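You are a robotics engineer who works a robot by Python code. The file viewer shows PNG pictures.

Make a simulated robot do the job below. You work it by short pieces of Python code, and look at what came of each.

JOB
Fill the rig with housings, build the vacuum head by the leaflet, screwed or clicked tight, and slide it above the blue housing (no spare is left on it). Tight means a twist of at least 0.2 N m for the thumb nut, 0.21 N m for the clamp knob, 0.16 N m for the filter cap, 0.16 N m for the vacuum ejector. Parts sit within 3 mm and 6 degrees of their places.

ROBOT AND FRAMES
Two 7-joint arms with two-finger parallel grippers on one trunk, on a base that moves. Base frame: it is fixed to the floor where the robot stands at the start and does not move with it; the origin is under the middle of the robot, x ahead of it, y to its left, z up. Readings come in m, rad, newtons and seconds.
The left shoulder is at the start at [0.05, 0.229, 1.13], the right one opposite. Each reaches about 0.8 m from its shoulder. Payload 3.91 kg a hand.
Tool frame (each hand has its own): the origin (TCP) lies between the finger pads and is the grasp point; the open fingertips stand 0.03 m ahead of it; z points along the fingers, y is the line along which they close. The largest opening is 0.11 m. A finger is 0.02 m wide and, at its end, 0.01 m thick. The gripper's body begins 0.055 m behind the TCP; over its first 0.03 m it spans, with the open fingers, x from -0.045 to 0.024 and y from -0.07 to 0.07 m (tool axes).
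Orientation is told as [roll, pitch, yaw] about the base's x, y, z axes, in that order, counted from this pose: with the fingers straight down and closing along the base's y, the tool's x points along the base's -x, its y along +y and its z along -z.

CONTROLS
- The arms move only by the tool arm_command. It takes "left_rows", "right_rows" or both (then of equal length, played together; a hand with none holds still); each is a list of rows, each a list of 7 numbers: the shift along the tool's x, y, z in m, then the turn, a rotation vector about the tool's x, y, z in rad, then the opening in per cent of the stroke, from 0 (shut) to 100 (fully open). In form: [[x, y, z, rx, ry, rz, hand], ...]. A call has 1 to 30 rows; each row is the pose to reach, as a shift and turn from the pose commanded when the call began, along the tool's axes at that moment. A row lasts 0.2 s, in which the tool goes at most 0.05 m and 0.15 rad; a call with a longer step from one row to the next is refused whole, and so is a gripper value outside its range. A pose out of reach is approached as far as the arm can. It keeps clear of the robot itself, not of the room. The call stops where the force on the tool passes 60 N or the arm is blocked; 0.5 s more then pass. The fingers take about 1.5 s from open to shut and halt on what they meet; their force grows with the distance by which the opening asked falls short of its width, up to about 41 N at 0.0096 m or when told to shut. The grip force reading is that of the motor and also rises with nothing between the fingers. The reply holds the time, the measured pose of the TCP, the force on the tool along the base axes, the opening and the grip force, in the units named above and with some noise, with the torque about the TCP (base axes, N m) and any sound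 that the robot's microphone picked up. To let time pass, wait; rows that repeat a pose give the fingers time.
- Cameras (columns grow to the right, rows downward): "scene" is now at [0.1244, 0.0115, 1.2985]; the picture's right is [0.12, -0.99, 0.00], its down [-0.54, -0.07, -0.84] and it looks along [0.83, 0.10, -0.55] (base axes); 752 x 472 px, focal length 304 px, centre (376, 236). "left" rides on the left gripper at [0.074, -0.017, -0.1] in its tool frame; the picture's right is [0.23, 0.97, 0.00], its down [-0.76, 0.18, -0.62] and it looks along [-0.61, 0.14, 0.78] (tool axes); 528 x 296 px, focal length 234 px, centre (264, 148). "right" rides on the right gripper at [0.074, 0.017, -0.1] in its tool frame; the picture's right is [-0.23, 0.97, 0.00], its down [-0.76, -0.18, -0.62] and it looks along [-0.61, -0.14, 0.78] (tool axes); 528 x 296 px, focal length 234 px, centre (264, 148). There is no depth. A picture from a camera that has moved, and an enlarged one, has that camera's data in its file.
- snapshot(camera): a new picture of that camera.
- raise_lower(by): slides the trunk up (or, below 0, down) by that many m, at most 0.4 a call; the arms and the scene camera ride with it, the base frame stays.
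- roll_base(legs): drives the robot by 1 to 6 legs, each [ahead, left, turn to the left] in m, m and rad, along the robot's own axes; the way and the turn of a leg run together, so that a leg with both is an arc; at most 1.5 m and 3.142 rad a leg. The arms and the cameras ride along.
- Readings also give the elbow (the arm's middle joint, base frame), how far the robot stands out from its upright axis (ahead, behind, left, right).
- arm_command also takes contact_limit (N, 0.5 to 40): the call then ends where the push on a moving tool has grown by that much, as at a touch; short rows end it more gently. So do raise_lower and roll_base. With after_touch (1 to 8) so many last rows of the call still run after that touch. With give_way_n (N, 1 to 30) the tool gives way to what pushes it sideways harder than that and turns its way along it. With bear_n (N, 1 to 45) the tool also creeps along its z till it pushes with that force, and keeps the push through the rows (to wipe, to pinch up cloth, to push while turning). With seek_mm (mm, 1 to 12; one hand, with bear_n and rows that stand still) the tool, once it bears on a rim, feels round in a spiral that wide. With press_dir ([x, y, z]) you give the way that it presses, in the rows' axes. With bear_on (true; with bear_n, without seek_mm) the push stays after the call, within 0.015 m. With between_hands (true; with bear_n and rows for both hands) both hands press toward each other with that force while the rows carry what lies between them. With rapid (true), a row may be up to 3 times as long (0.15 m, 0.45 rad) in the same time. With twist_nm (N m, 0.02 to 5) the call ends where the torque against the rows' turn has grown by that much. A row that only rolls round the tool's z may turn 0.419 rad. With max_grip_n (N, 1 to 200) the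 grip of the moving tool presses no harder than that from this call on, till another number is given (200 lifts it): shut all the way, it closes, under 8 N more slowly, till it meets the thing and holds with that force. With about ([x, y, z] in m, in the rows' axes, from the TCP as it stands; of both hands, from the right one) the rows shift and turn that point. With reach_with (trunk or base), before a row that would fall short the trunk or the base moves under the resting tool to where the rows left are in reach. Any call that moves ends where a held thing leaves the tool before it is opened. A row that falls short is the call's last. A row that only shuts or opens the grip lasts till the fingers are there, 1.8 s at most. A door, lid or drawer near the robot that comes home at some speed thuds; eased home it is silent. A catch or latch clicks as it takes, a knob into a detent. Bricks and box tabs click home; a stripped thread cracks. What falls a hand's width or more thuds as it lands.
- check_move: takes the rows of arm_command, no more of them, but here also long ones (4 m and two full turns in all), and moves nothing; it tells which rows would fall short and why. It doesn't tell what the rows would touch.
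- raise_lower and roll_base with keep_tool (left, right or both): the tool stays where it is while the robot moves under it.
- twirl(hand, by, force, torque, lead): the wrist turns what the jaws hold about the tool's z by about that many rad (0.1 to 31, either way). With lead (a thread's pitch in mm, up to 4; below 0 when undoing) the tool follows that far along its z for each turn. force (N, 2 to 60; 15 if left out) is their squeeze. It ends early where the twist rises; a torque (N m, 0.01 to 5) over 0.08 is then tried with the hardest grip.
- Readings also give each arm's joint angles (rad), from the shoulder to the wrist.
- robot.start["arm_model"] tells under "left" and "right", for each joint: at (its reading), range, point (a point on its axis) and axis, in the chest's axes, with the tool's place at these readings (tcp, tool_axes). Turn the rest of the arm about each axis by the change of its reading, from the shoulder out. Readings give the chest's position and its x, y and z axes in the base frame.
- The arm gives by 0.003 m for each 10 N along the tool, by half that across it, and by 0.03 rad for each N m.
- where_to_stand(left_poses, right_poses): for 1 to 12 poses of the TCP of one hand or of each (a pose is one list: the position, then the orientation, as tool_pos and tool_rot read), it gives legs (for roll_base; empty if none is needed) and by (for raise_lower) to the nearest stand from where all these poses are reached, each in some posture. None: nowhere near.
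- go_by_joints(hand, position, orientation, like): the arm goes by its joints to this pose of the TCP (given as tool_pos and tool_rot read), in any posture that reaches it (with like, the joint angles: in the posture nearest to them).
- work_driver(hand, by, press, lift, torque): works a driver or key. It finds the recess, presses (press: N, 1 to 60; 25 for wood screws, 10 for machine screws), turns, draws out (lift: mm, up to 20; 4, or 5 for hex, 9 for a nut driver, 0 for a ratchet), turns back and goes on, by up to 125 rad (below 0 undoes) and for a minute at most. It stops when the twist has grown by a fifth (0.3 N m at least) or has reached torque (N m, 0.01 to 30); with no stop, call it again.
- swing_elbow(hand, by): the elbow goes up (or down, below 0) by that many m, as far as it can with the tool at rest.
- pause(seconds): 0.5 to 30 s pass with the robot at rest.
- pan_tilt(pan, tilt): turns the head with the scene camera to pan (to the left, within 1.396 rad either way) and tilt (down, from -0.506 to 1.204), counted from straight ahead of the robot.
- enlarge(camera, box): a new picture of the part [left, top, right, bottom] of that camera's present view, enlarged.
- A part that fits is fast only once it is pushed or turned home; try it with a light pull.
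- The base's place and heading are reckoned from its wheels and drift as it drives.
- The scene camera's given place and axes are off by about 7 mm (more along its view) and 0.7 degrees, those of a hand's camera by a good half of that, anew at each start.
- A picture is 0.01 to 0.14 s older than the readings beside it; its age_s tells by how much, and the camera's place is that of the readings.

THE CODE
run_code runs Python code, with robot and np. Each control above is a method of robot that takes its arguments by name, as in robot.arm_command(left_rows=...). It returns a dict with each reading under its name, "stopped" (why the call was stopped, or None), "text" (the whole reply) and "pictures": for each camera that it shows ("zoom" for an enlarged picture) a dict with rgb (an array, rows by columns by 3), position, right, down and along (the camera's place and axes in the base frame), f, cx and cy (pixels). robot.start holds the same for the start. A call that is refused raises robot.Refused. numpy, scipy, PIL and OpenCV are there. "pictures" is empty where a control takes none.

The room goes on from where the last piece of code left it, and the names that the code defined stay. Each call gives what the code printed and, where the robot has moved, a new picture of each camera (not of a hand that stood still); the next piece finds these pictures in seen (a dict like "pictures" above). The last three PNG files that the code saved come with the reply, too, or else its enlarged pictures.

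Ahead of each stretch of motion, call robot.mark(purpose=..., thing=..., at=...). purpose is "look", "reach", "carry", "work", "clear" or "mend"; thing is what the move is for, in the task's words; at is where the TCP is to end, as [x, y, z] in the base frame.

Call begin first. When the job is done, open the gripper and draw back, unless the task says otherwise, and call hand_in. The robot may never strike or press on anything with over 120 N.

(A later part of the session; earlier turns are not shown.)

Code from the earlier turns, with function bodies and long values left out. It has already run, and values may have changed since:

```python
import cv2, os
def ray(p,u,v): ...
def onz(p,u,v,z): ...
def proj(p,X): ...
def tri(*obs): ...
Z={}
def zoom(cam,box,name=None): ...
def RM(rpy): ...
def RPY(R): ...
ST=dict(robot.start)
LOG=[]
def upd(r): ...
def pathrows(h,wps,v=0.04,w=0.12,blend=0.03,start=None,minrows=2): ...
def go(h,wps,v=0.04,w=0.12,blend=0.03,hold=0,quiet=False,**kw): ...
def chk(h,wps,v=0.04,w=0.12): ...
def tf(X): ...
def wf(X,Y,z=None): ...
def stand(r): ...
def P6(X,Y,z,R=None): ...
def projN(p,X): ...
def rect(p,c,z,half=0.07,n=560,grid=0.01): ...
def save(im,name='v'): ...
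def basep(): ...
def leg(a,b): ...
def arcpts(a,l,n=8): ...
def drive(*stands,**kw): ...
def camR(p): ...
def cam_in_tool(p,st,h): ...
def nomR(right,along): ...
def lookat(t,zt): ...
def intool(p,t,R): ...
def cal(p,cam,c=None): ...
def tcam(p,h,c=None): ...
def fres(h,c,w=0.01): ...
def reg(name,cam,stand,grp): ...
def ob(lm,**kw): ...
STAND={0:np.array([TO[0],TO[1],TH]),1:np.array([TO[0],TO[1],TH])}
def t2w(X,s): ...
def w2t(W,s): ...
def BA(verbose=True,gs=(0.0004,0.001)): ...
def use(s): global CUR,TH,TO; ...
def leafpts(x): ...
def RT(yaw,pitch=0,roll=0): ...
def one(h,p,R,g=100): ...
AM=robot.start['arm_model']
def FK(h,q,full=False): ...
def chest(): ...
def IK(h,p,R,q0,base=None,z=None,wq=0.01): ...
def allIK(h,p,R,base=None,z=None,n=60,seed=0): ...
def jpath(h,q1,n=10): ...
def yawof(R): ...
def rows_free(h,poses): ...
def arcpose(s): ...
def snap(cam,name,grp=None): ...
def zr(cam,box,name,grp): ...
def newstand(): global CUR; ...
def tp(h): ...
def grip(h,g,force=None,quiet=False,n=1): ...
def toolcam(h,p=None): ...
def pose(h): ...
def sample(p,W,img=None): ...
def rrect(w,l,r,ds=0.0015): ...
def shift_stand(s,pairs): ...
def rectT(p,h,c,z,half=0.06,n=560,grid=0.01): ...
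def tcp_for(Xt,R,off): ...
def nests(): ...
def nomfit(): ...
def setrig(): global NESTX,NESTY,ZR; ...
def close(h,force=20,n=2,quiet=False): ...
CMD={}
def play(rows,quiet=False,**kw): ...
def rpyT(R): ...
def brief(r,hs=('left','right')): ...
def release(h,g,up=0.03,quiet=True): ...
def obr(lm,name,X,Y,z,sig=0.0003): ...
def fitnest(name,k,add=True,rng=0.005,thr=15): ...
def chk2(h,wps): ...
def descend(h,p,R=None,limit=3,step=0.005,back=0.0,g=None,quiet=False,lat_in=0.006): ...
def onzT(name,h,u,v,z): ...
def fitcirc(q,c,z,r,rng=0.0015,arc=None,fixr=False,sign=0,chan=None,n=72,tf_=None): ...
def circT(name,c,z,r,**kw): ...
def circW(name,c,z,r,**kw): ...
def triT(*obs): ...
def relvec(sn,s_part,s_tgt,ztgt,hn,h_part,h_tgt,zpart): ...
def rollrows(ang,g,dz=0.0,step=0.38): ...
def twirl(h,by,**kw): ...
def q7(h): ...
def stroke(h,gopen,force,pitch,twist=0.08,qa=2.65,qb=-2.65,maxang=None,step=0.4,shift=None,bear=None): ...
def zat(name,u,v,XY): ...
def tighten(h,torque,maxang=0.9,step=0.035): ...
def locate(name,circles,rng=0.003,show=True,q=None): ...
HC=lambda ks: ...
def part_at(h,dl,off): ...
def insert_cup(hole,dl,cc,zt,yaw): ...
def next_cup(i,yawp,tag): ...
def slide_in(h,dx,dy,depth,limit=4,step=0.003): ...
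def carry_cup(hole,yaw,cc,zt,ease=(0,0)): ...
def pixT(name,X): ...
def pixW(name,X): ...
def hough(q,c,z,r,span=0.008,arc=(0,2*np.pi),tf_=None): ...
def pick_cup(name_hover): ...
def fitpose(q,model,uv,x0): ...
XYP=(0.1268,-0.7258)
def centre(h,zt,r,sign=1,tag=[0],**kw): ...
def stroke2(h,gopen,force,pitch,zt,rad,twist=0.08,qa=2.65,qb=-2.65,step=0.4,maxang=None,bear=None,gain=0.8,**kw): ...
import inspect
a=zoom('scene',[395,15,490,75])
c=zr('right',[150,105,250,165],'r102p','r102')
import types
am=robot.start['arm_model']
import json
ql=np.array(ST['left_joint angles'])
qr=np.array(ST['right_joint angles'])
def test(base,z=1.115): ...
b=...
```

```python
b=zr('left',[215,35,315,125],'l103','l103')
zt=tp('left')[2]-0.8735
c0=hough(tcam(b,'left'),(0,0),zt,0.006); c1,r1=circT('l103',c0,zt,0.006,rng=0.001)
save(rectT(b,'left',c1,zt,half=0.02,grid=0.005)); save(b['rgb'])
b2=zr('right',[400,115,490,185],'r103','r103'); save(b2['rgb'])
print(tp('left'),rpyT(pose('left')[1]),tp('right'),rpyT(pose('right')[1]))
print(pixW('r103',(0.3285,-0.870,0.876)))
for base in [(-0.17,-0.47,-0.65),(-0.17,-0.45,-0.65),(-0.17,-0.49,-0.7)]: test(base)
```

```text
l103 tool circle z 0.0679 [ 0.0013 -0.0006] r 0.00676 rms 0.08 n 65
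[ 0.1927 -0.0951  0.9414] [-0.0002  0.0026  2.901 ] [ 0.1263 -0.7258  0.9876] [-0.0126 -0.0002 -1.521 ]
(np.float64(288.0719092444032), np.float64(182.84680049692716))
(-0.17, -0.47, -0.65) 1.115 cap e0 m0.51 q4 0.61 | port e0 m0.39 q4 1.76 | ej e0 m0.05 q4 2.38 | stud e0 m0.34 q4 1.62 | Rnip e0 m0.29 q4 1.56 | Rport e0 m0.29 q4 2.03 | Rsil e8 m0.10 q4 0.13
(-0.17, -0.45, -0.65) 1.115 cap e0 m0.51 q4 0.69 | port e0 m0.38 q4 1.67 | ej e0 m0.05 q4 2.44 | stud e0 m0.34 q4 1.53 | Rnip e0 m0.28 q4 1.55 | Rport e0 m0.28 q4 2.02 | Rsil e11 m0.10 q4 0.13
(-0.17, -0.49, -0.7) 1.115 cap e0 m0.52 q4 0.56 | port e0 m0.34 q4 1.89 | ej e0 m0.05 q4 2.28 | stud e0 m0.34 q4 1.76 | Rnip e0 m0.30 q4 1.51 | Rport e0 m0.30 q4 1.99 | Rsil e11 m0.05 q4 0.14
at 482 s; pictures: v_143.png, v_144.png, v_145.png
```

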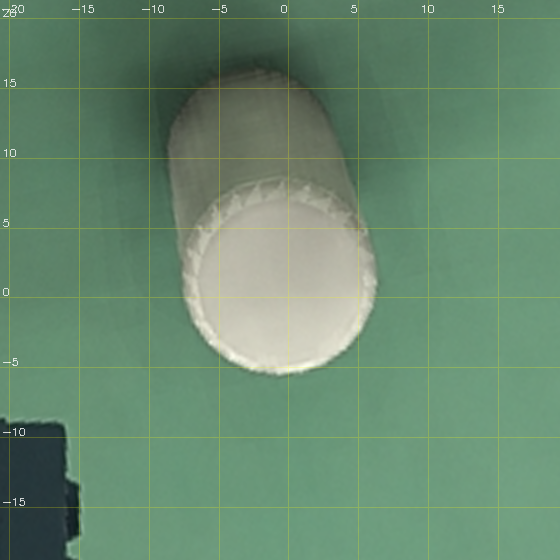

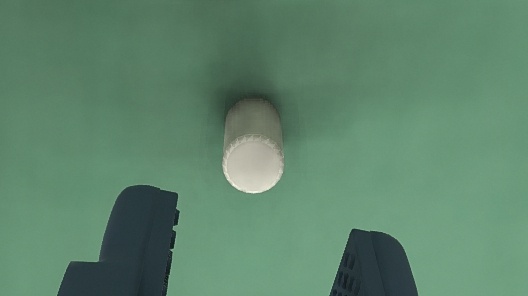

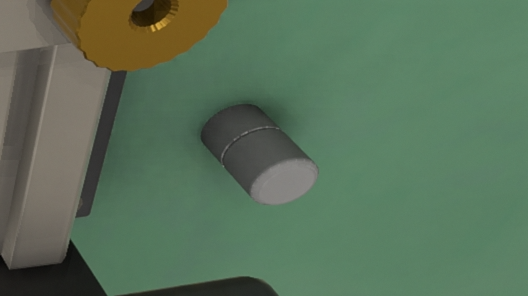

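```python
SIL=np.array([0.3285,-0.870]); print(onz(cal(Z['r103'],'right'),285,181,0.876), w2t(onz(cal(Z['r103'],'right'),285,181,0.876),STAND[CUR]))
t0=tp('right')
robot.mark(purpose='clear',thing='clamp knob',at=[float(x) for x in wf(t0[0],t0[1],1.03)])
r=play({'right':[[0,0,0,0,0,0,38.],[0,0,-0.008,0,0,0,38.],[0,0,-0.025,0,0,0,38.],[0,0,-0.042,0,0,0,38.]]},True)
Rs=RT(-np.pi)
wps=[(wf(t0[0]+0.02,t0[1]-0.04,1.045),None,36),(wf(0.30,-0.87,1.02),RT(-2.8),32),(wf(*SIL,0.98),Rs,30),(wf(*SIL,0.944),Rs,30)]
t=chk2('right',wps+[(wf(*SIL,0.893),Rs)]); print(t)
if t.startswith('every'):
    robot.mark(purpose='reach',thing='silencer',at=[float(x) for x in wf(*SIL,0.894)])
    r=go('right',wps,v=0.04,blend=0.025,hold=1)
b=zr('right',[215,35,315,125],'r104','r104'); s=zr('scene',[440,170,560,330],'s104','s104')
zt=tp('right')[2]-0.876
c0=hough(tcam(b,'right'),(0,0),zt,0.0075); c1,r1=circT('r104',c0,zt,0.0075,rng=0.001)
save(rectT(b,'right',c1,zt,half=0.02,grid=0.005)); save(s['rgb'])
```

```text
[ 0.9372 -0.4822  0.876 ] [ 0.3274 -0.8691  0.876 ]
every row is in reach
t 487.2 stopped: 
  right F [-0.8, -0.9, -0.2] M [0.03, 0.01, 0.01] gap 0.0337 g 0.1 q [1.552, 0.916, -1.492, 1.639, -1.578, 1.632, 0.712]
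   at [ 0.3288 -0.8706  0.943 ] rpy [ 0.0022 -0.0033 -3.1387] | minus commanded mm [0.5 1.8 0.4] mrad [ 3.2 -2.9  1.7]
r104 tool circle z 0.0670 [ 0.0003 -0.0005] r 0.00772 rms 0.17 n 72
at 487 s; pictures: scene, right, v_146.png, v_147.png
```

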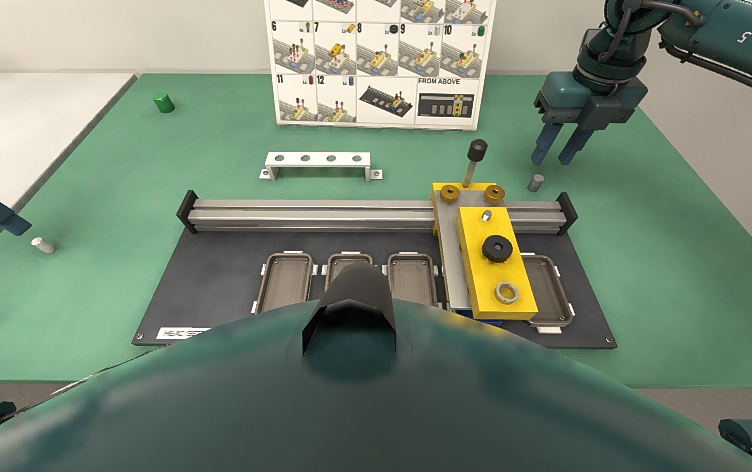

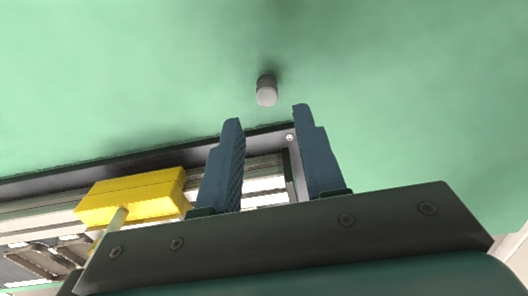

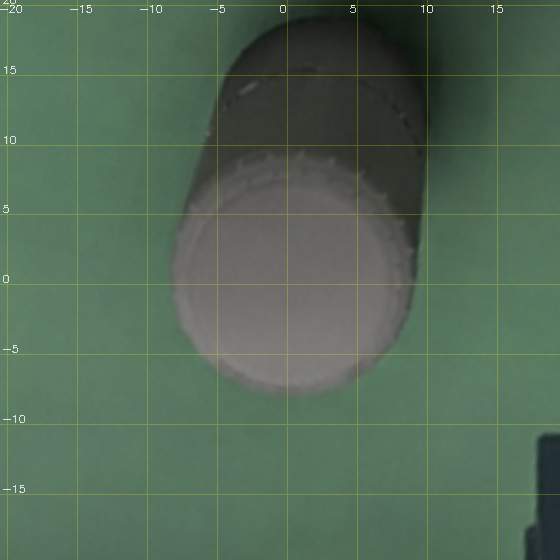

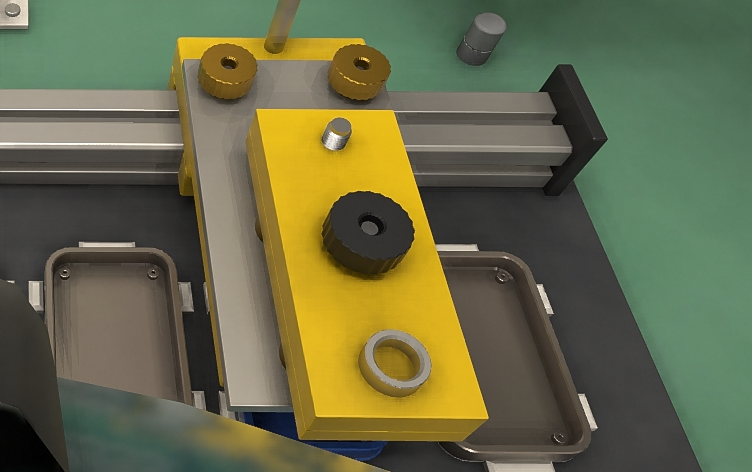

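```python
s1=zr('scene',[470,222,530,272],'s105k','s105'); s2=zr('scene',[478,272,538,312],'s105p','s105'); s3=zr('scene',[460,198,520,238],'s105s','s105')
save(s1['rgb']);save(s2['rgb']);save(s3['rgb'])
XYP=np.array(XYP)
```

```text
at 487 s; pictures: v_148.png, v_149.png, v_150.png
```

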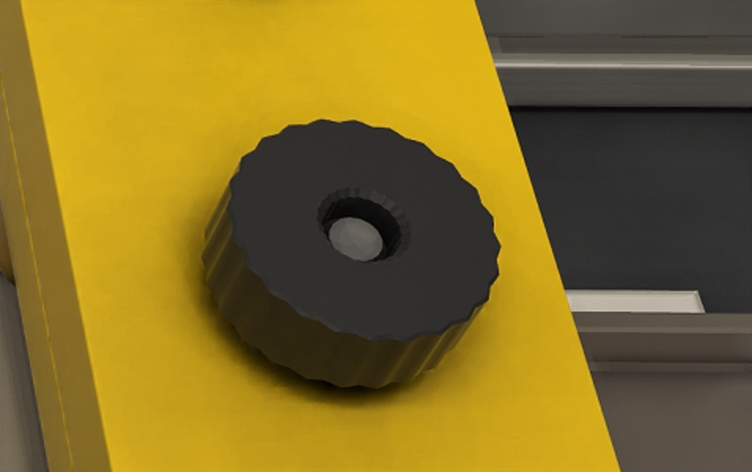

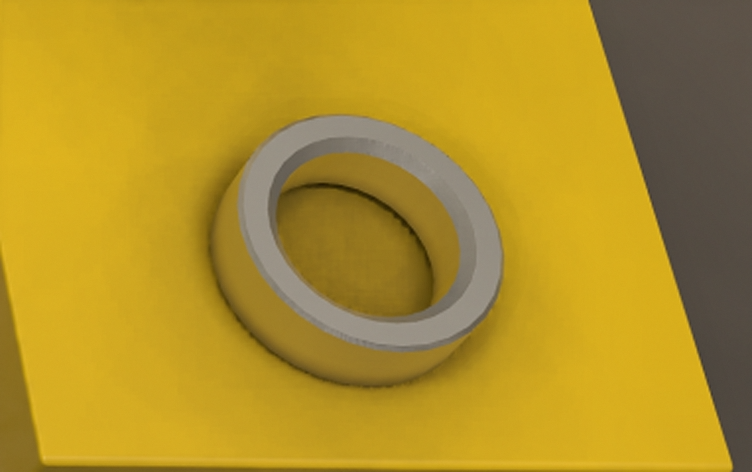

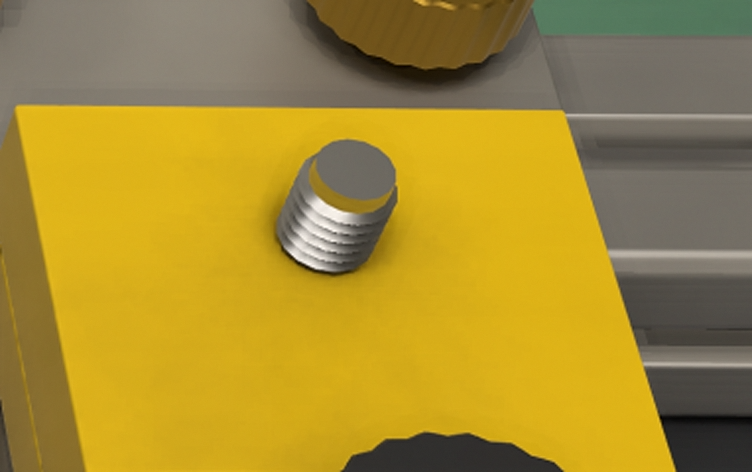

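```python
ZM=0.9535
# bottom arcs on the manifold top (near side as seen from the camera)
cam=w2t(cal(Z['s105p'],'scene')['position'],STAND[CUR]); print('cam',cam)
def near(c,w=1.2):
    a=np.arctan2(cam[1]-c[1],cam[0]-c[0]); return (a-w,a+w)
pb,rb=circW('s105p',(0.077,-0.7255),ZM,0.011,rng=0.0012,arc=near((0.077,-0.7255),1.4))
for z in (0.9605,0.9615,0.9625):
    c0=w2t(onz(cal(Z['s105p'],'scene'),371,231,z),STAND[CUR])[:2]
    circW('s105p',c0,z,0.011,rng=0.0006); circW('s105p',c0,z,0.0085,rng=0.0004)
a=near((0.077,-0.7255),1.0); circW('s105p',pb,ZM,0.0075,rng=0.0008,arc=(a[0]+np.pi,a[1]+np.pi))
kb,rk=circW('s105k',XYP,ZM,0.0148,rng=0.0012,arc=near(XYP,1.4))
for z in (0.9655,0.9675,0.9695):
    c0=w2t(onz(cal(Z['s105k'],'scene'),364,228,z),STAND[CUR])[:2]; circW('s105k',c0,z,0.015,rng=0.0008)
sb,rs=circW('s105s',(0.177,-0.726),ZM,0.005,rng=0.001,arc=near((0.177,-0.726),1.4))
for z in (0.963,0.965,0.967):
    c0=w2t(onz(cal(Z['s105s'],'scene'),355,170,z),STAND[CUR])[:2]; circW('s105s',c0,z,0.004,rng=0.0005)
```

```text
cam [-0.0543 -0.5938  1.2421]
s105p table circle z 0.9535 [ 0.0766 -0.7249] r 0.01074 rms 0.08 n 72
s105p table circle z 0.9605 [ 0.0771 -0.7255] r 0.01097 rms 0.04 n 72
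s105p table circle z 0.9605 [ 0.0774 -0.7257] r 0.00863 rms 0.02 n 60
s105p table circle z 0.9615 [ 0.0767 -0.725 ] r 0.01093 rms 0.04 n 72
s105p table circle z 0.9615 [ 0.0769 -0.7253] r 0.00860 rms 0.02 n 60
s105p table circle z 0.9625 [ 0.0762 -0.7246] r 0.01089 rms 0.04 n 72
s105p table circle z 0.9625 [ 0.0764 -0.7248] r 0.00857 rms 0.02 n 60
s105p table circle z 0.9535 [ 0.0772 -0.7256] r 0.00774 rms 0.02 n 72
s105k table circle z 0.9535 [ 0.126  -0.7253] r 0.01422 rms 0.21 n 72
s105k table circle z 0.9655 [ 0.1285 -0.7265] r 0.01527 rms 0.13 n 47
s105k table circle z 0.9675 [ 0.1271 -0.7255] r 0.01517 rms 0.13 n 47
s105k table circle z 0.9695 [ 0.1258 -0.7246] r 0.01506 rms 0.14 n 47
s105s table circle z 0.9535 [ 0.1776 -0.726 ] r 0.00496 rms 0.03 n 54
s105s table circle z 0.9630 [ 0.1783 -0.7263] r 0.00398 rms 0.02 n 72
s105s table circle z 0.9650 [ 0.1766 -0.7254] r 0.00396 rms 0.02 n 72
s105s table circle z 0.9670 [ 0.1749 -0.7244] r 0.00393 rms 0.02 n 72
at 487 s; pictures: none, as the robot has not moved
```

```python
PORT=np.array([0.0768,-0.7252]); STUD=np.array([0.1775,-0.726])
c1,r1=circT('r104',(0.0005,0.0004),0.067,0.0085,rng=0.0005,arc=(1.3,5.0))
p,R=pose('right'); tg=p+R@np.array([c1[0],c1[1],0.067]); tg[2]=0.891; Rg=RT(-np.pi)
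r=go('right',[(tg+[0,0,0.025],Rg,30),(tg,Rg,28)],v=0.016,blend=0.003,hold=1,quiet=True)
r=close('right',15); ZSIL=tp('right')[2]
b=zr('right',[215,75,315,165],'r106','r106'); save(b['rgb'])
```

```text
r104 tool circle z 0.0670 [0.0009 0.0005] r 0.00873 rms 0.11 n 72
t 490.4 stopped: 
  right F [-0.2, -0.1, 0.4] M [-0.02, 0.01, 0.03] gap 0.0169 g 12.1 q [1.459, 0.909, -1.525, 1.625, -1.642, 1.536, 0.707]
   at [ 0.3297 -0.8715  0.8914] rpy [-0.0029  0.0028 -3.1383] | minus commanded mm [0.5 1.4 0.8] mrad [ 0.3 -0.1  5. ]
at 490 s; pictures: scene, right, v_151.png
```

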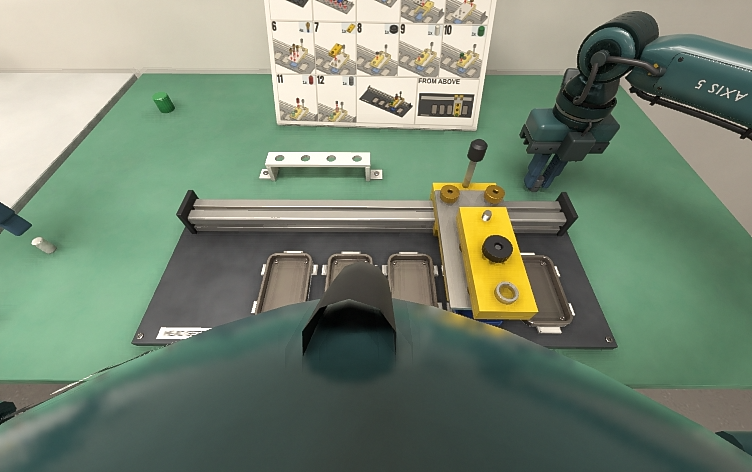

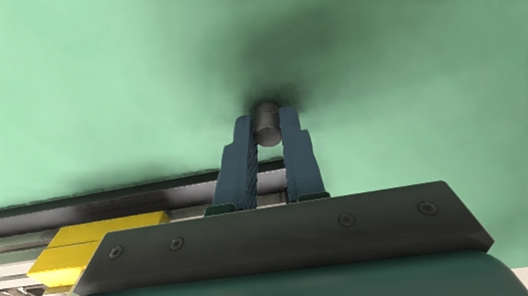

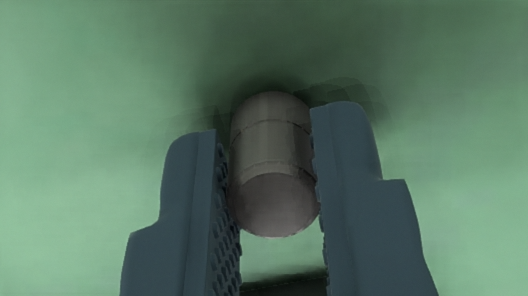

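```python
def both(d,quiet=False,**kw):
    n=max(len(v) for v in d.values())
    return play({h:v+[v[-1]]*(n-len(v)) for h,v in d.items()},quiet,**kw)
t0=tp('right')
rr=pathrows('right',[(wf(t0[0],t0[1],0.97),None,0),(wf(0.26,-0.93,1.06),None,0)],v=0.03,blend=0.025)
p,R=pose('left'); tg=p+R@np.array([0.0015,-0.0006,0.0674]); tg[2]=0.8915; Rg=RT(2.9)
lr=pathrows('left',[(tg+[0,0,0.025],Rg,26),(tg,Rg,24)],v=0.014,blend=0.003); lr+=[lr[-1]]
robot.mark(purpose='reach',thing='filter',at=[float(x) for x in tg])
r=both({'left':lr,'right':rr})
r=close('left',12); ZFIL=tp('left')[2]
b=zr('left',[215,75,315,165],'l107','l107'); save(b['rgb'])
```

```text
t 492.5 stopped: 
  left F [0.2, 0.9, 0.3] M [0.01, -0.02, 0.04] gap 0.0265 g 0.0 q [1.531, 1.604, -1.637, 1.815, -1.595, 1.471, -0.026]
  right F [-0.1, -0.5, 0.0] M [0.03, -0.01, 0.03] gap 0.0169 g 12.4 q [1.77, 1.138, -1.386, 1.791, -1.401, 1.911, 0.679]
   at [ 0.1936 -0.0941  0.8918] rpy [-0.0003  0.0032  2.8999] | minus commanded mm [-2.9 -0.6  1.6] mrad [-4.1  3.9  3.3]
   at [ 0.2587 -0.9291  1.0592] rpy [-0.0022  0.001  -3.136 ] | minus commanded mm [-0.6  1.8 -0. ] mrad [ 1.  -1.9  7.2]
t 494.0 stopped: 
  left F [-0.7, 0.2, 0.2] M [0.01, 0.0, -0.01] gap 0.0127 g 10.6 q [1.529, 1.604, -1.637, 1.817, -1.597, 1.47, -0.024]
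   at [ 0.1936 -0.0945  0.8916] rpy [0.     0.0027 2.9003] | minus commanded mm [-2.9 -1.   1.4] mrad [-3.7  3.4  3.7]
at 494 s; pictures: scene, right, left, v_152.png
```

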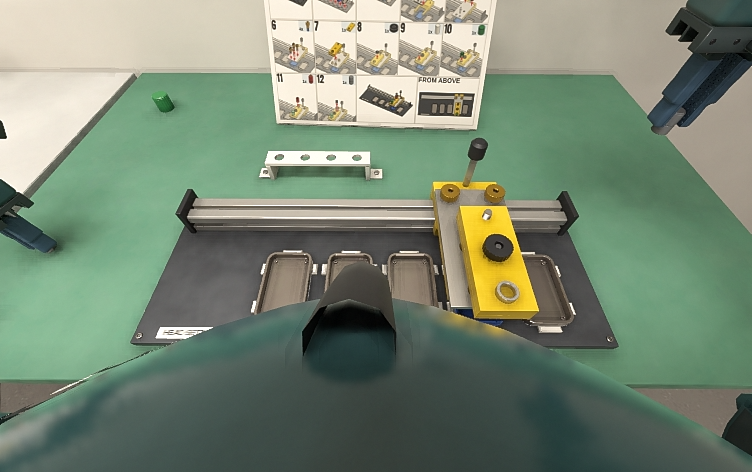

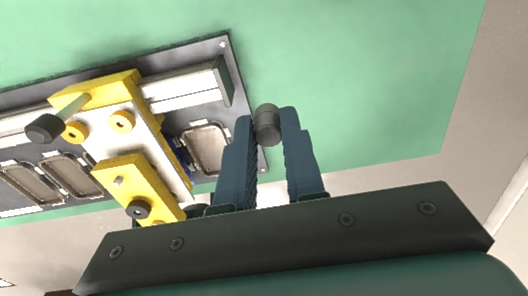

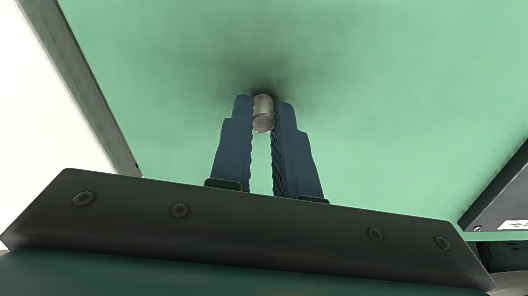

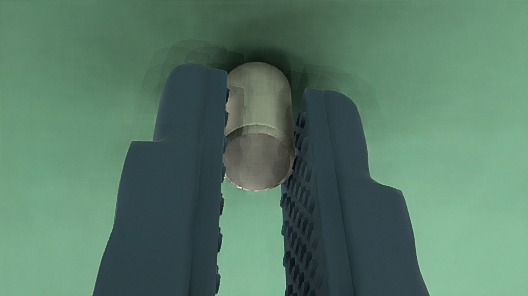

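```python
cF,rF=circT('l107',(0.0005,0.0),0.0176,0.0068,rng=0.0007,arc=(2.2,4.1),fixr=True)
cFb,_=circT('l107',(0.0005,0.0),0.041,0.0068,rng=0.0007,arc=(-0.9,0.9),fixr=True)
save(rectT(Z['l107'],'left',(0,0),0.0176,half=0.02,grid=0.005))
cF=(cF+cFb)/2
Rp=RT(3.0); t0=tp('left')
ph=tcp_for([*PORT,0.9615+0.02],Rp,[cF[0],cF[1],0.0416])
wps=[(wf(t0[0],t0[1],0.96),None),(wf(0.16,-0.28,1.04),None),(wf(0.085,-0.66,1.05),Rp),(ph+[0,0,0.012],Rp),(ph,Rp)]
t=chk2('left',wps+[(ph-[0,0,0.03],Rp)]); print(t)
if t.startswith('every'):
    robot.mark(purpose='carry',thing='filter',at=[float(x) for x in ph-[0,0,0.028]])
    r=go('left',wps,v=0.042,blend=0.025,hold=1)
    b=zr('left',[215,55,315,145],'l108','l108'); u,v=pixW('s105p',(*PORT,0.975)); s=zr('scene',[478,250,548,310],'s108','s108'); save(b['rgb']); save(s['rgb'])
```

```text
l107 tool circle z 0.0176 [0.0007 0.0003] r 0.00680 rms 0.08 n 69
l107 tool circle z 0.0410 [ 0.0008 -0.    ] r 0.00680 rms 0.02 n 72
every row is in reach
t 498.4 stopped: 
  left F [-0.4, 1.0, -0.1] M [-0.02, 0.02, 0.01] gap 0.0127 g 11.0 q [1.948, -0.192, -1.501, 1.752, -1.208, 1.503, 1.803]
   at [ 0.0722 -0.7246  1.0204] rpy [ 0.0022 -0.0007  2.9981] | minus commanded mm [-4.  -0.6  1.4] mrad [-1.5  2.7  1.7]
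at 498 s; pictures: scene, left, v_153.png, v_154.png, v_155.png
```

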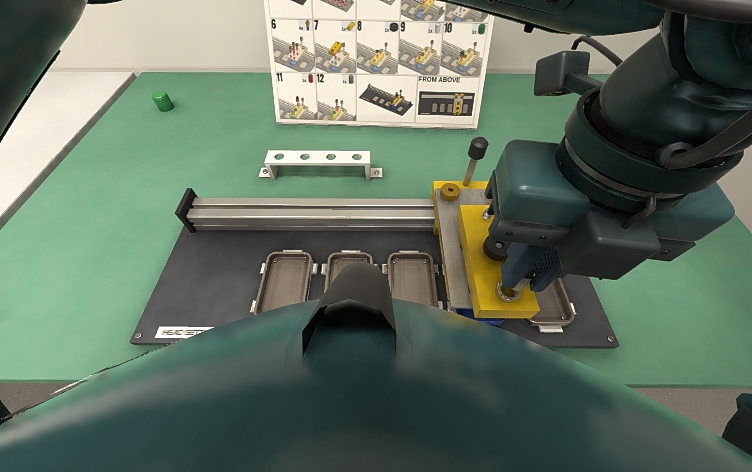

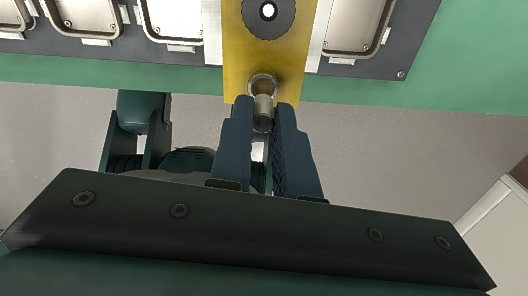

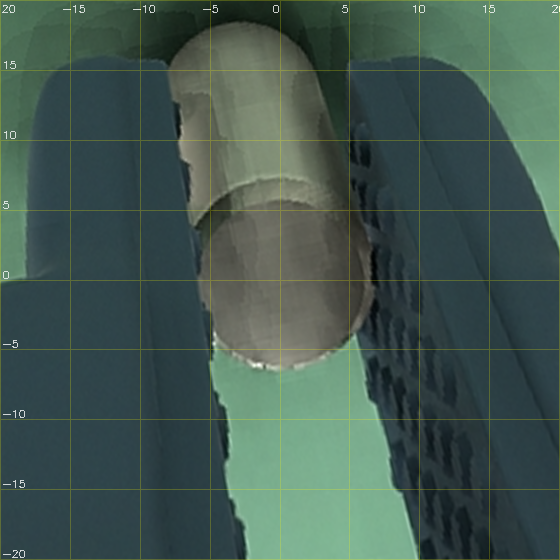

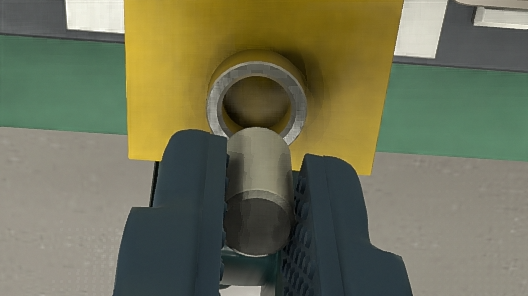

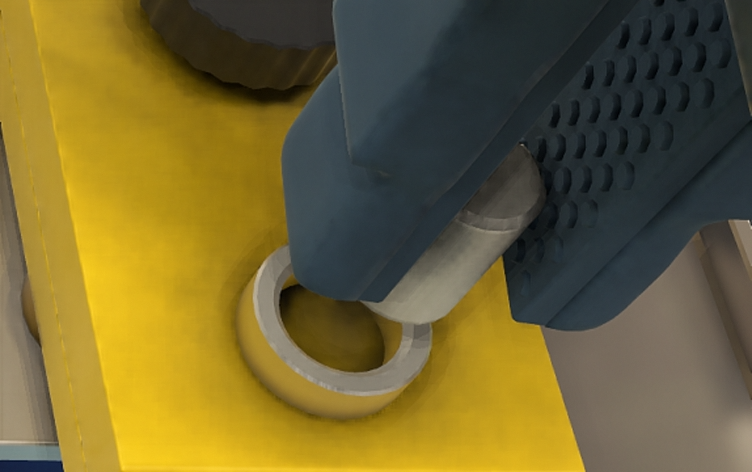

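```python
zt=tp('left')[2]-0.9615
c0=onzT('l108','left',257,107,zt)[:2]
cR,rR=circT('l108',c0,zt,0.011,rng=0.0008,arc=(-2.2,2.2))
cR2,_=circT('l108',cR,zt,0.0075,rng=0.0006,arc=(-2.0,2.0))
cFb2,_=circT('l108',cF,0.041,0.0068,rng=0.0007,arc=(-0.9,0.9),fixr=True)
pr,_=circW('s108',PORT,0.9615,0.011,rng=0.001,arc=near(PORT,1.6),fixr=True)
zb=tp('left')[2]-0.041; c0=w2t(onz(cal(Z['s108'],'scene'),415,270,zb),STAND[CUR])[:2]
pf,_=circW('s108',c0,zb,0.0068,rng=0.001,arc=(near(PORT,1)[0]+0.6,near(PORT,1)[1]+0.5),fixr=True)
d=relvec('s108',pixW('s108',(*pf,zb)),pixW('s108',(*pr,0.9615)),0.9615,'l108',pixT('l108',(*cFb2,0.041)),pixT('l108',(*cR,zt)),0.041)
im=np.ascontiguousarray(Z['s108']['rgb']).copy()
for c,z,r in((pf,zb,0.0068),(pr,0.9615,0.011)):
    for a in np.linspace(0,6.28,30): u,v=pixW('s108',(c[0]+r*np.cos(a),c[1]+r*np.sin(a),z)); cv2.circle(im,(int(u),int(v)),1,(255,0,0),-1)
save(im)
```

```text
l108 tool circle z 0.0589 [ 0.003  -0.0002] r 0.01070 rms 0.07 n 71
l108 tool circle z 0.0589 [ 0.0031 -0.0003] r 0.00744 rms 0.02 n 68
l108 tool circle z 0.0410 [ 0.0009 -0.    ] r 0.00680 rms 0.02 n 67
s108 table circle z 0.9615 [ 0.0767 -0.7251] r 0.01100 rms 0.02 n 72
s108 table circle z 0.9794 [ 0.0738 -0.7248] r 0.00680 rms 0.03 n 65
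target [ 0.0767 -0.7251  0.9615] part in tool [ 0.0009 -0.      0.041 ] hand off reading mm [ 1.1 -0.5 -0.7] res [-0.08 -0.02 -0.08 -0.05] 
  part->target mm [  2.53   0.02 -17.22]
at 498 s; pictures: v_156.png
```

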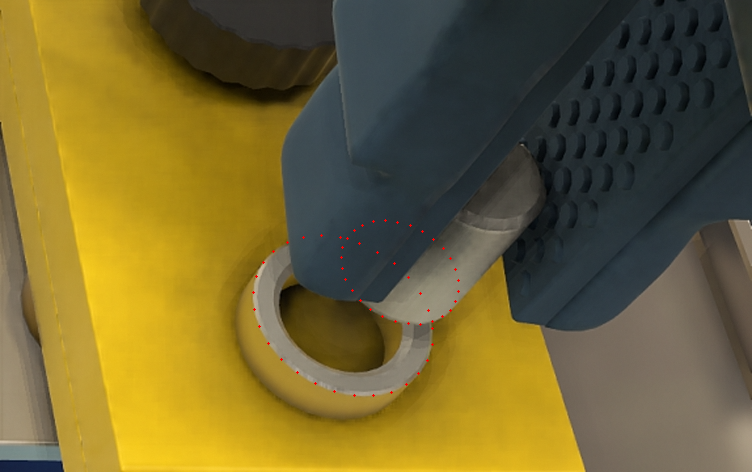

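```python
p=tp('left')
r=descend('left',wf(p[0]+0.0028,p[1],0.9925),RT(3.0),limit=3,step=0.004,lat_in=0.009)
b=zr('left',[215,65,315,155],'l109','l109'); s=zr('scene',[478,255,548,315],'s109','s109'); save(b['rgb']); save(s['rgb'])
```

```text
t 500.2 stopped: stopped in row 7 (left hand): the force on the tool changed by as much as was asked; the commanded pose now li
  left F [0.9, -1.0, -0.8] M [-0.02, 0.0, 0.01] gap 0.0127 g 10.8 q [1.92, -0.194, -1.541, 1.763, -1.239, 1.471, 1.803]
   at [ 0.0761 -0.7257  1.0043] rpy [ 0.001  -0.0004  2.9968] | minus commanded mm [0. 0. 0.] mrad [0. 0. 0.]
at 500 s; pictures: scene, left, v_157.png, v_158.png
```

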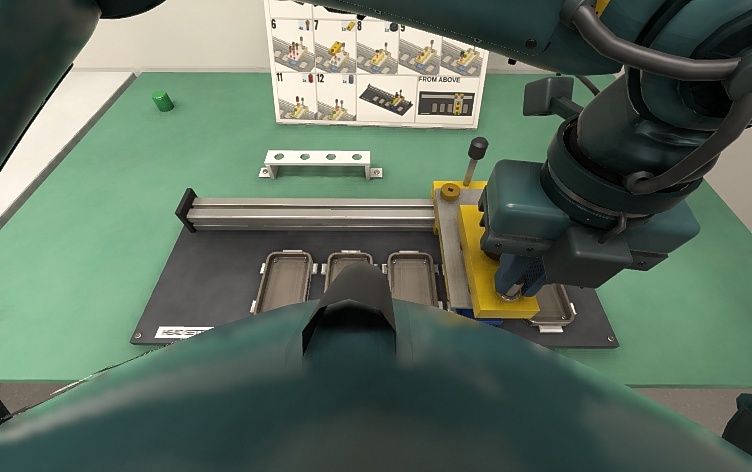

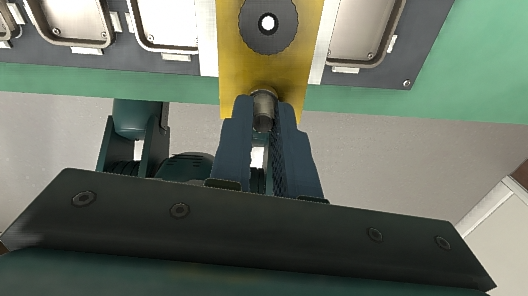

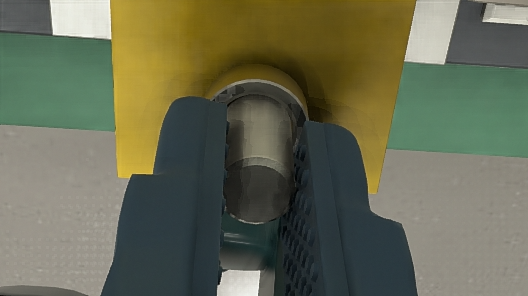

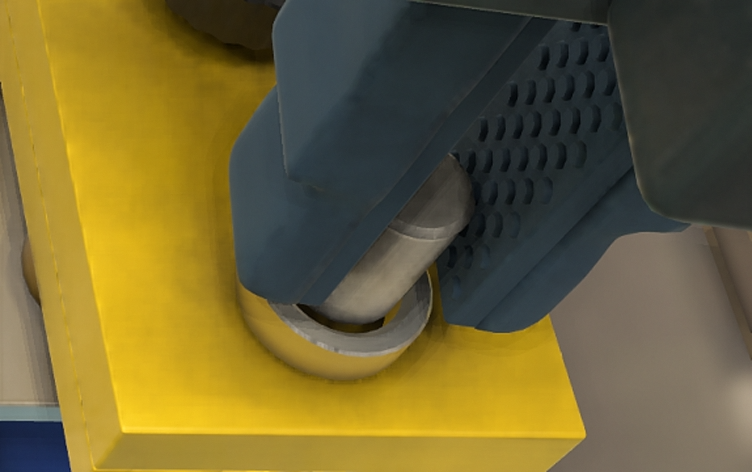

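```python
zt=tp('left')[2]-0.9615-0.0007
cR,rR=circT('l109',(0.0,0.0),zt,0.0107,rng=0.0012,arc=(-0.9,0.9),fixr=True)
cFb2,_=circT('l109',cF,0.041,0.0068,rng=0.0005,arc=(-0.9,0.9),fixr=True)
pr,_=circW('s109',PORT,0.9615,0.011,rng=0.001,arc=(near(PORT,1)[0]+0.4,near(PORT,1)[1]+0.7),fixr=True)
zb=tp('left')[2]-0.041-0.0007; c0=w2t(onz(cal(Z['s109'],'scene'),352,272,zb),STAND[CUR])[:2]
pf,_=circW('s109',c0,zb,0.0068,rng=0.001,arc=(near(PORT,1)[0]+0.6,near(PORT,1)[1]+0.5),fixr=True)
d=relvec('s109',pixW('s109',(*pf,zb)),pixW('s109',(*pr,0.9615)),0.9615,'l109',pixT('l109',(*cFb2,0.041)),pixT('l109',(*cR,zt)),0.041)
im=np.ascontiguousarray(Z['s109']['rgb']).copy()
for c,z,r in((pf,zb,0.0068),(pr,0.9615,0.011)):
    for a in np.linspace(0,6.28,30): u,v=pixW('s109',(c[0]+r*np.cos(a),c[1]+r*np.sin(a),z)); cv2.circle(im,(int(u),int(v)),1,(255,0,0),-1)
save(im); save(rectT(Z['l109'],'left',(0.003,0),zt,half=0.018,grid=0.005))
```

```text
l109 tool circle z 0.0421 [-0.0011  0.    ] r 0.01070 rms 0.03 n 72
l109 tool circle z 0.0410 [ 0.0009 -0.0003] r 0.00680 rms 0.06 n 70
s109 table circle z 0.9615 [ 0.0768 -0.7251] r 0.01100 rms 0.02 n 70
s109 table circle z 0.9626 [ 0.0766 -0.7248] r 0.00680 rms 0.07 n 63
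target [ 0.0768 -0.7251  0.9615] part in tool [ 0.0009 -0.0003  0.041 ] hand off reading mm [ 0.5 -0.  -2.6] res [-0.28 -0.06 -0.3  -0.17] 
  part->target mm [-0.79  0.4   0.87]
at 500 s; pictures: v_159.png, v_160.png
```

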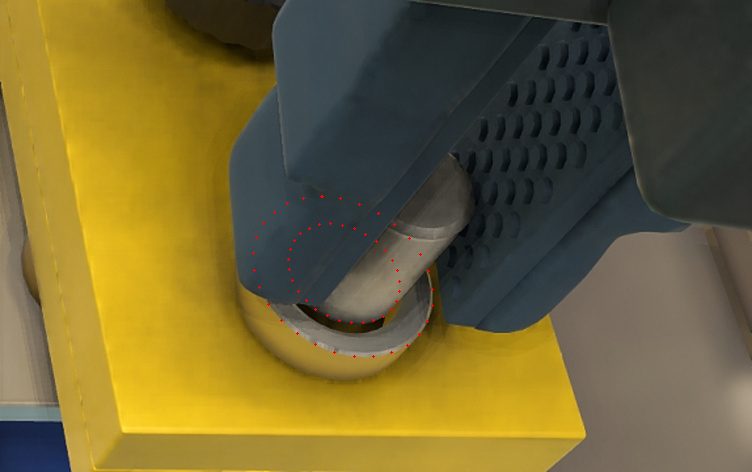

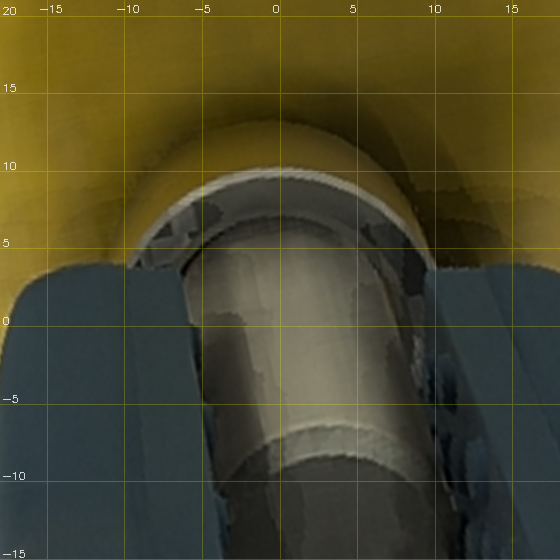

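```python
r=slide_in('left',-0.0011,-0.0003,0.011,limit=5)
b=zr('left',[215,65,315,155],'l110','l110'); s=zr('scene',[478,255,548,315],'s110','s110'); save(b['rgb']); save(s['rgb'])
```

```text
t 502.1 stopped: stopped in row 7 (left hand): the force on the tool changed by as much as was asked; the commanded pose now li
  left F [0.6, 0.9, 0.2] M [0.0, 0.01, 0.0] gap 0.0127 g 10.5 q [1.913, -0.195, -1.553, 1.77, -1.25, 1.461, 1.808]
   at [ 0.0753 -0.7255  0.9966] rpy [ 0.0019 -0.001   2.9958] | minus commanded mm [0. 0. 0.] mrad [0. 0. 0.]
at 502 s; pictures: scene, left, v_161.png, v_162.png
```

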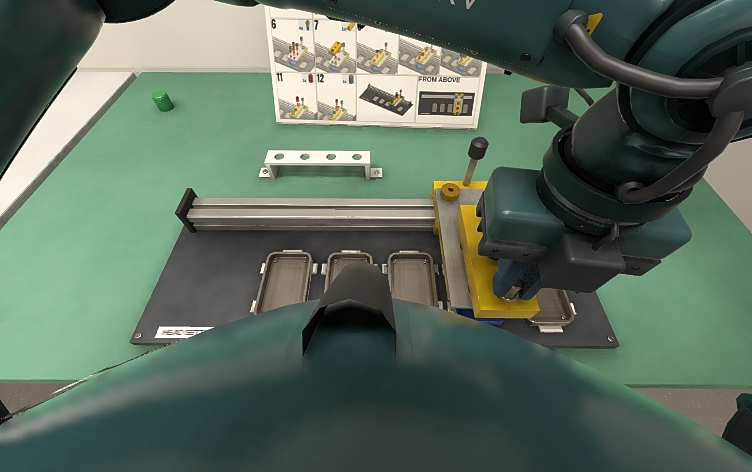

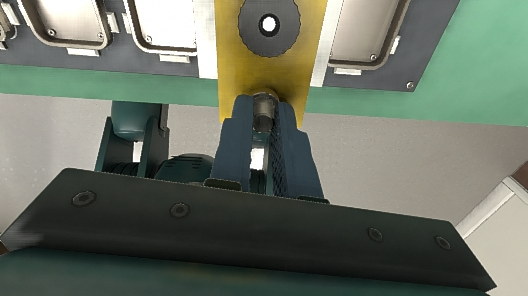

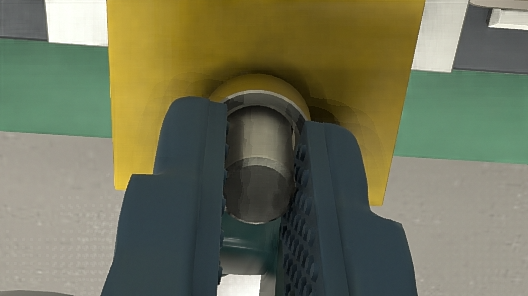

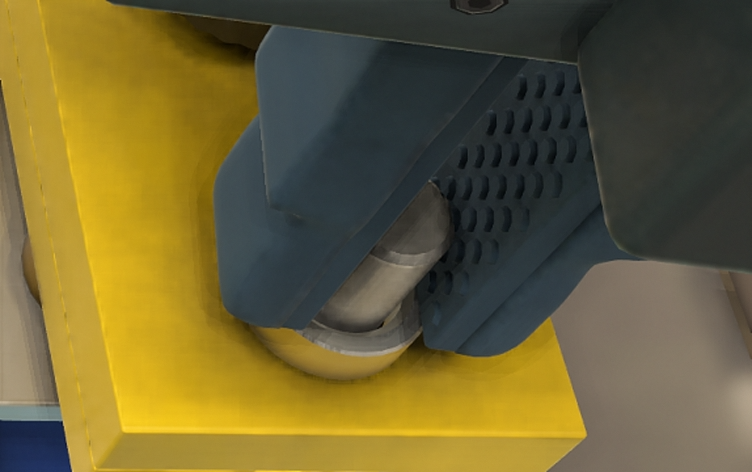

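```python
t0=tp('left')
robot.mark(purpose='clear',thing='filter',at=[float(x) for x in wf(0.24,-0.15,1.05)])
r=play({'left':[[0,0,0,0,0,0,26.]]},True)
wps=[(wf(t0[0],t0[1],1.055),None,26),(wf(t0[0]+0.02,-0.62,1.06),None,32),(wf(0.17,-0.33,1.055),RT(3.1),42),(wf(0.24,-0.15,1.05),RT(3.2),45)]
t=chk2('left',wps); print(t)
r=go('left',wps,v=0.042,blend=0.025)
s=zr('scene',[478,255,548,315],'s111','s111'); save(s['rgb'])
s=zr('scene',[140,80,185,122],'s111c','s111'); save(s['rgb'])
```

```text
every row is in reach
t 506.8 stopped: 
  left F [0.0, 0.8, 0.2] M [-0.04, -0.02, 0.0] gap 0.0508 g 0.1 q [1.761, 1.363, -1.396, 1.719, -1.47, 1.922, 0.445]
   at [ 0.2366 -0.1474  1.0492] rpy [-0.0038  0.0025 -3.0779] | minus commanded mm [-3.4  2.6 -0.8] mrad [-3.7  2.5  5.2]
at 507 s; pictures: scene, left, v_163.png, v_164.png
```

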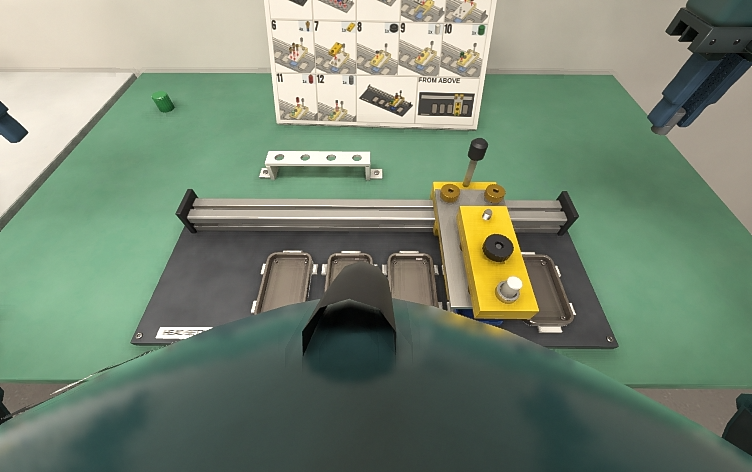

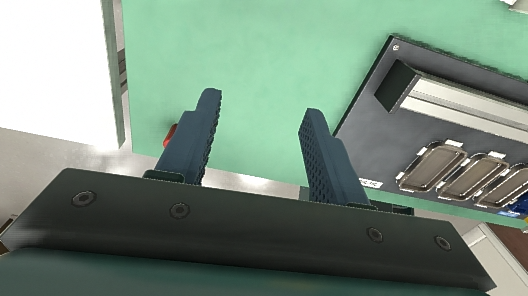

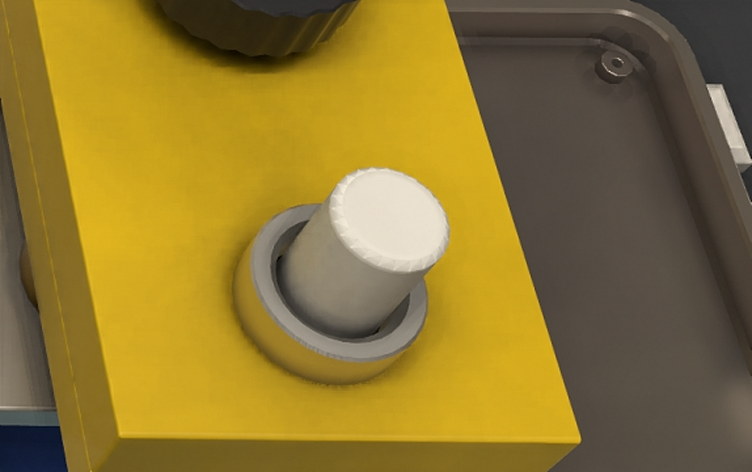

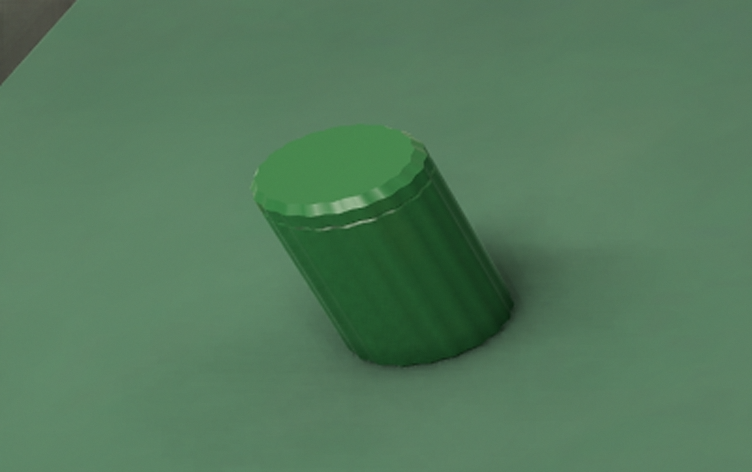

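```python
print('filter top',zat('s111',390,215,PORT))
q=cal(Z['s111c'],'scene'); cb=w2t(onz(q,432,322,0.85),STAND[CUR])[:2]
cb,rb=circW('s111c',cb,0.85,0.014,rng=0.002,arc=near(cb,1.4))
print('cap top',zat('s111c',338,163,cb))
for z in (0.882,0.885):
    c0=w2t(onz(q,340,168,z),STAND[CUR])[:2]; circW('s111c',c0,z,0.014,rng=0.0015)
def equiv(base,X,yaw):
    b=basep(); d=np.array(X[:2])-np.array(base[:2]); a=b[2]-base[2]
    e=b[:2]+np.array([d[0]*np.cos(a)-d[1]*np.sin(a),d[0]*np.sin(a)+d[1]*np.cos(a)]); return wf(e[0],e[1],X[2]),RT(yaw+a)
for base in [(-0.17,-0.46,-0.65),(-0.17,-0.44,-0.7),(-0.165,-0.42,-0.7)]:
    print(base,'cap',chk2('left',[equiv(base,(*cb,0.97),2.55),equiv(base,(*cb,0.895),2.55)])[:230])
    print(base,'ej',chk2('left',[equiv(base,(0.08,-0.0634,1.0),3.4),equiv(base,(0.08,-0.0634,0.905),3.4)])[:230])
```

```text
filter top (0.9795, 0.0004)
s111c table circle z 0.8500 [ 0.5659 -0.124 ] r 0.01536 rms 0.13 n 72
cap top (0.8827, 0.0007)
s111c table circle z 0.8820 [ 0.5672 -0.123 ] r 0.01391 rms 0.12 n 71
s111c table circle z 0.8850 [ 0.5598 -0.1287] r 0.01556 rms 0.17 n 50
(-0.17, -0.46, -0.65) cap every row is in reach
(-0.17, -0.46, -0.65) ej left hand would fall short: row 1, 2 (row 1: joint 2, 6 at its end (1 is at the shoulder); short by 0.111 m and 0.209 rad; another posture of the arm reaches the last pose; with reach_with the robot looks for a place from which th
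(-0.17, -0.44, -0.7) cap every row is in reach
(-0.17, -0.44, -0.7) ej left hand would fall short: row 1, 2 (row 1: joint 2, 4, 6 at its end (1 is at the shoulder); short by 0.122 m and 0.244 rad; another posture of the arm reaches the last pose; with reach_with the robot looks for a place from which
(-0.165, -0.42, -0.7) cap every row is in reach
(-0.165, -0.42, -0.7) ej left hand would fall short: row 1, 2 (row 1: joint 2, 4, 6 at its end (1 is at the shoulder); short by 0.115 m and 0.227 rad; the last pose is in reach with the trunk moved by 0.05 m; with reach_with the robot looks for a place fr
at 507 s; pictures: scene
```

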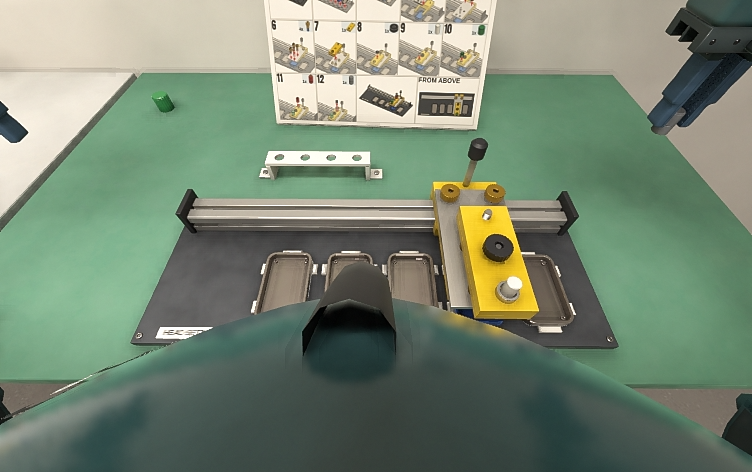

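```python
CAP=np.array([0.5665,-0.1235])
robot.mark(purpose='reach',thing='filter cap',at=[float(x) for x in wf(*CAP,0.90)])
r=drive((-0.172,-0.465,-0.68)); newstand(); CMD.clear()
s=snap('scene','s112'); print(tp('left'),tp('right'))
for nm,X in [('port',(*PORT,0.9785)),('knob',(*XYP,0.9685)),('stud',(*STUD,0.964)),('scrNR',(0.06,-0.8818,0.8618)),('scrNL',(0.06,-0.30,0.8618))]: print(nm,np.round(pixW('s112',X),1))
```

```text
t 509.2 stopped: 
  left F [-0.4, 0.6, -0.7] M [0.01, 0.01, 0.02] gap 0.0498 g 0.1 q [1.761, 1.363, -1.396, 1.719, -1.47, 1.922, 0.447]
  right F [-1.0, 0.8, -0.1] M [-0.01, 0.02, 0.01] gap 0.0169 g 12.2 q [1.77, 1.14, -1.386, 1.791, -1.401, 1.911, 0.681]
base [-0.175  -0.4694 -0.6929] [0.525, 0.295, 0.586, 0.567]
[ 0.416  -0.3793  1.049 ] [-0.0596 -0.9993  1.0599]
port [408.7 192.4]
knob [382.  175.2]
stud [358.4 157.2]
scrNR [479.5 203.8]
scrNL [ 80.6 490.9]
at 509 s; pictures: scene, right, left
```

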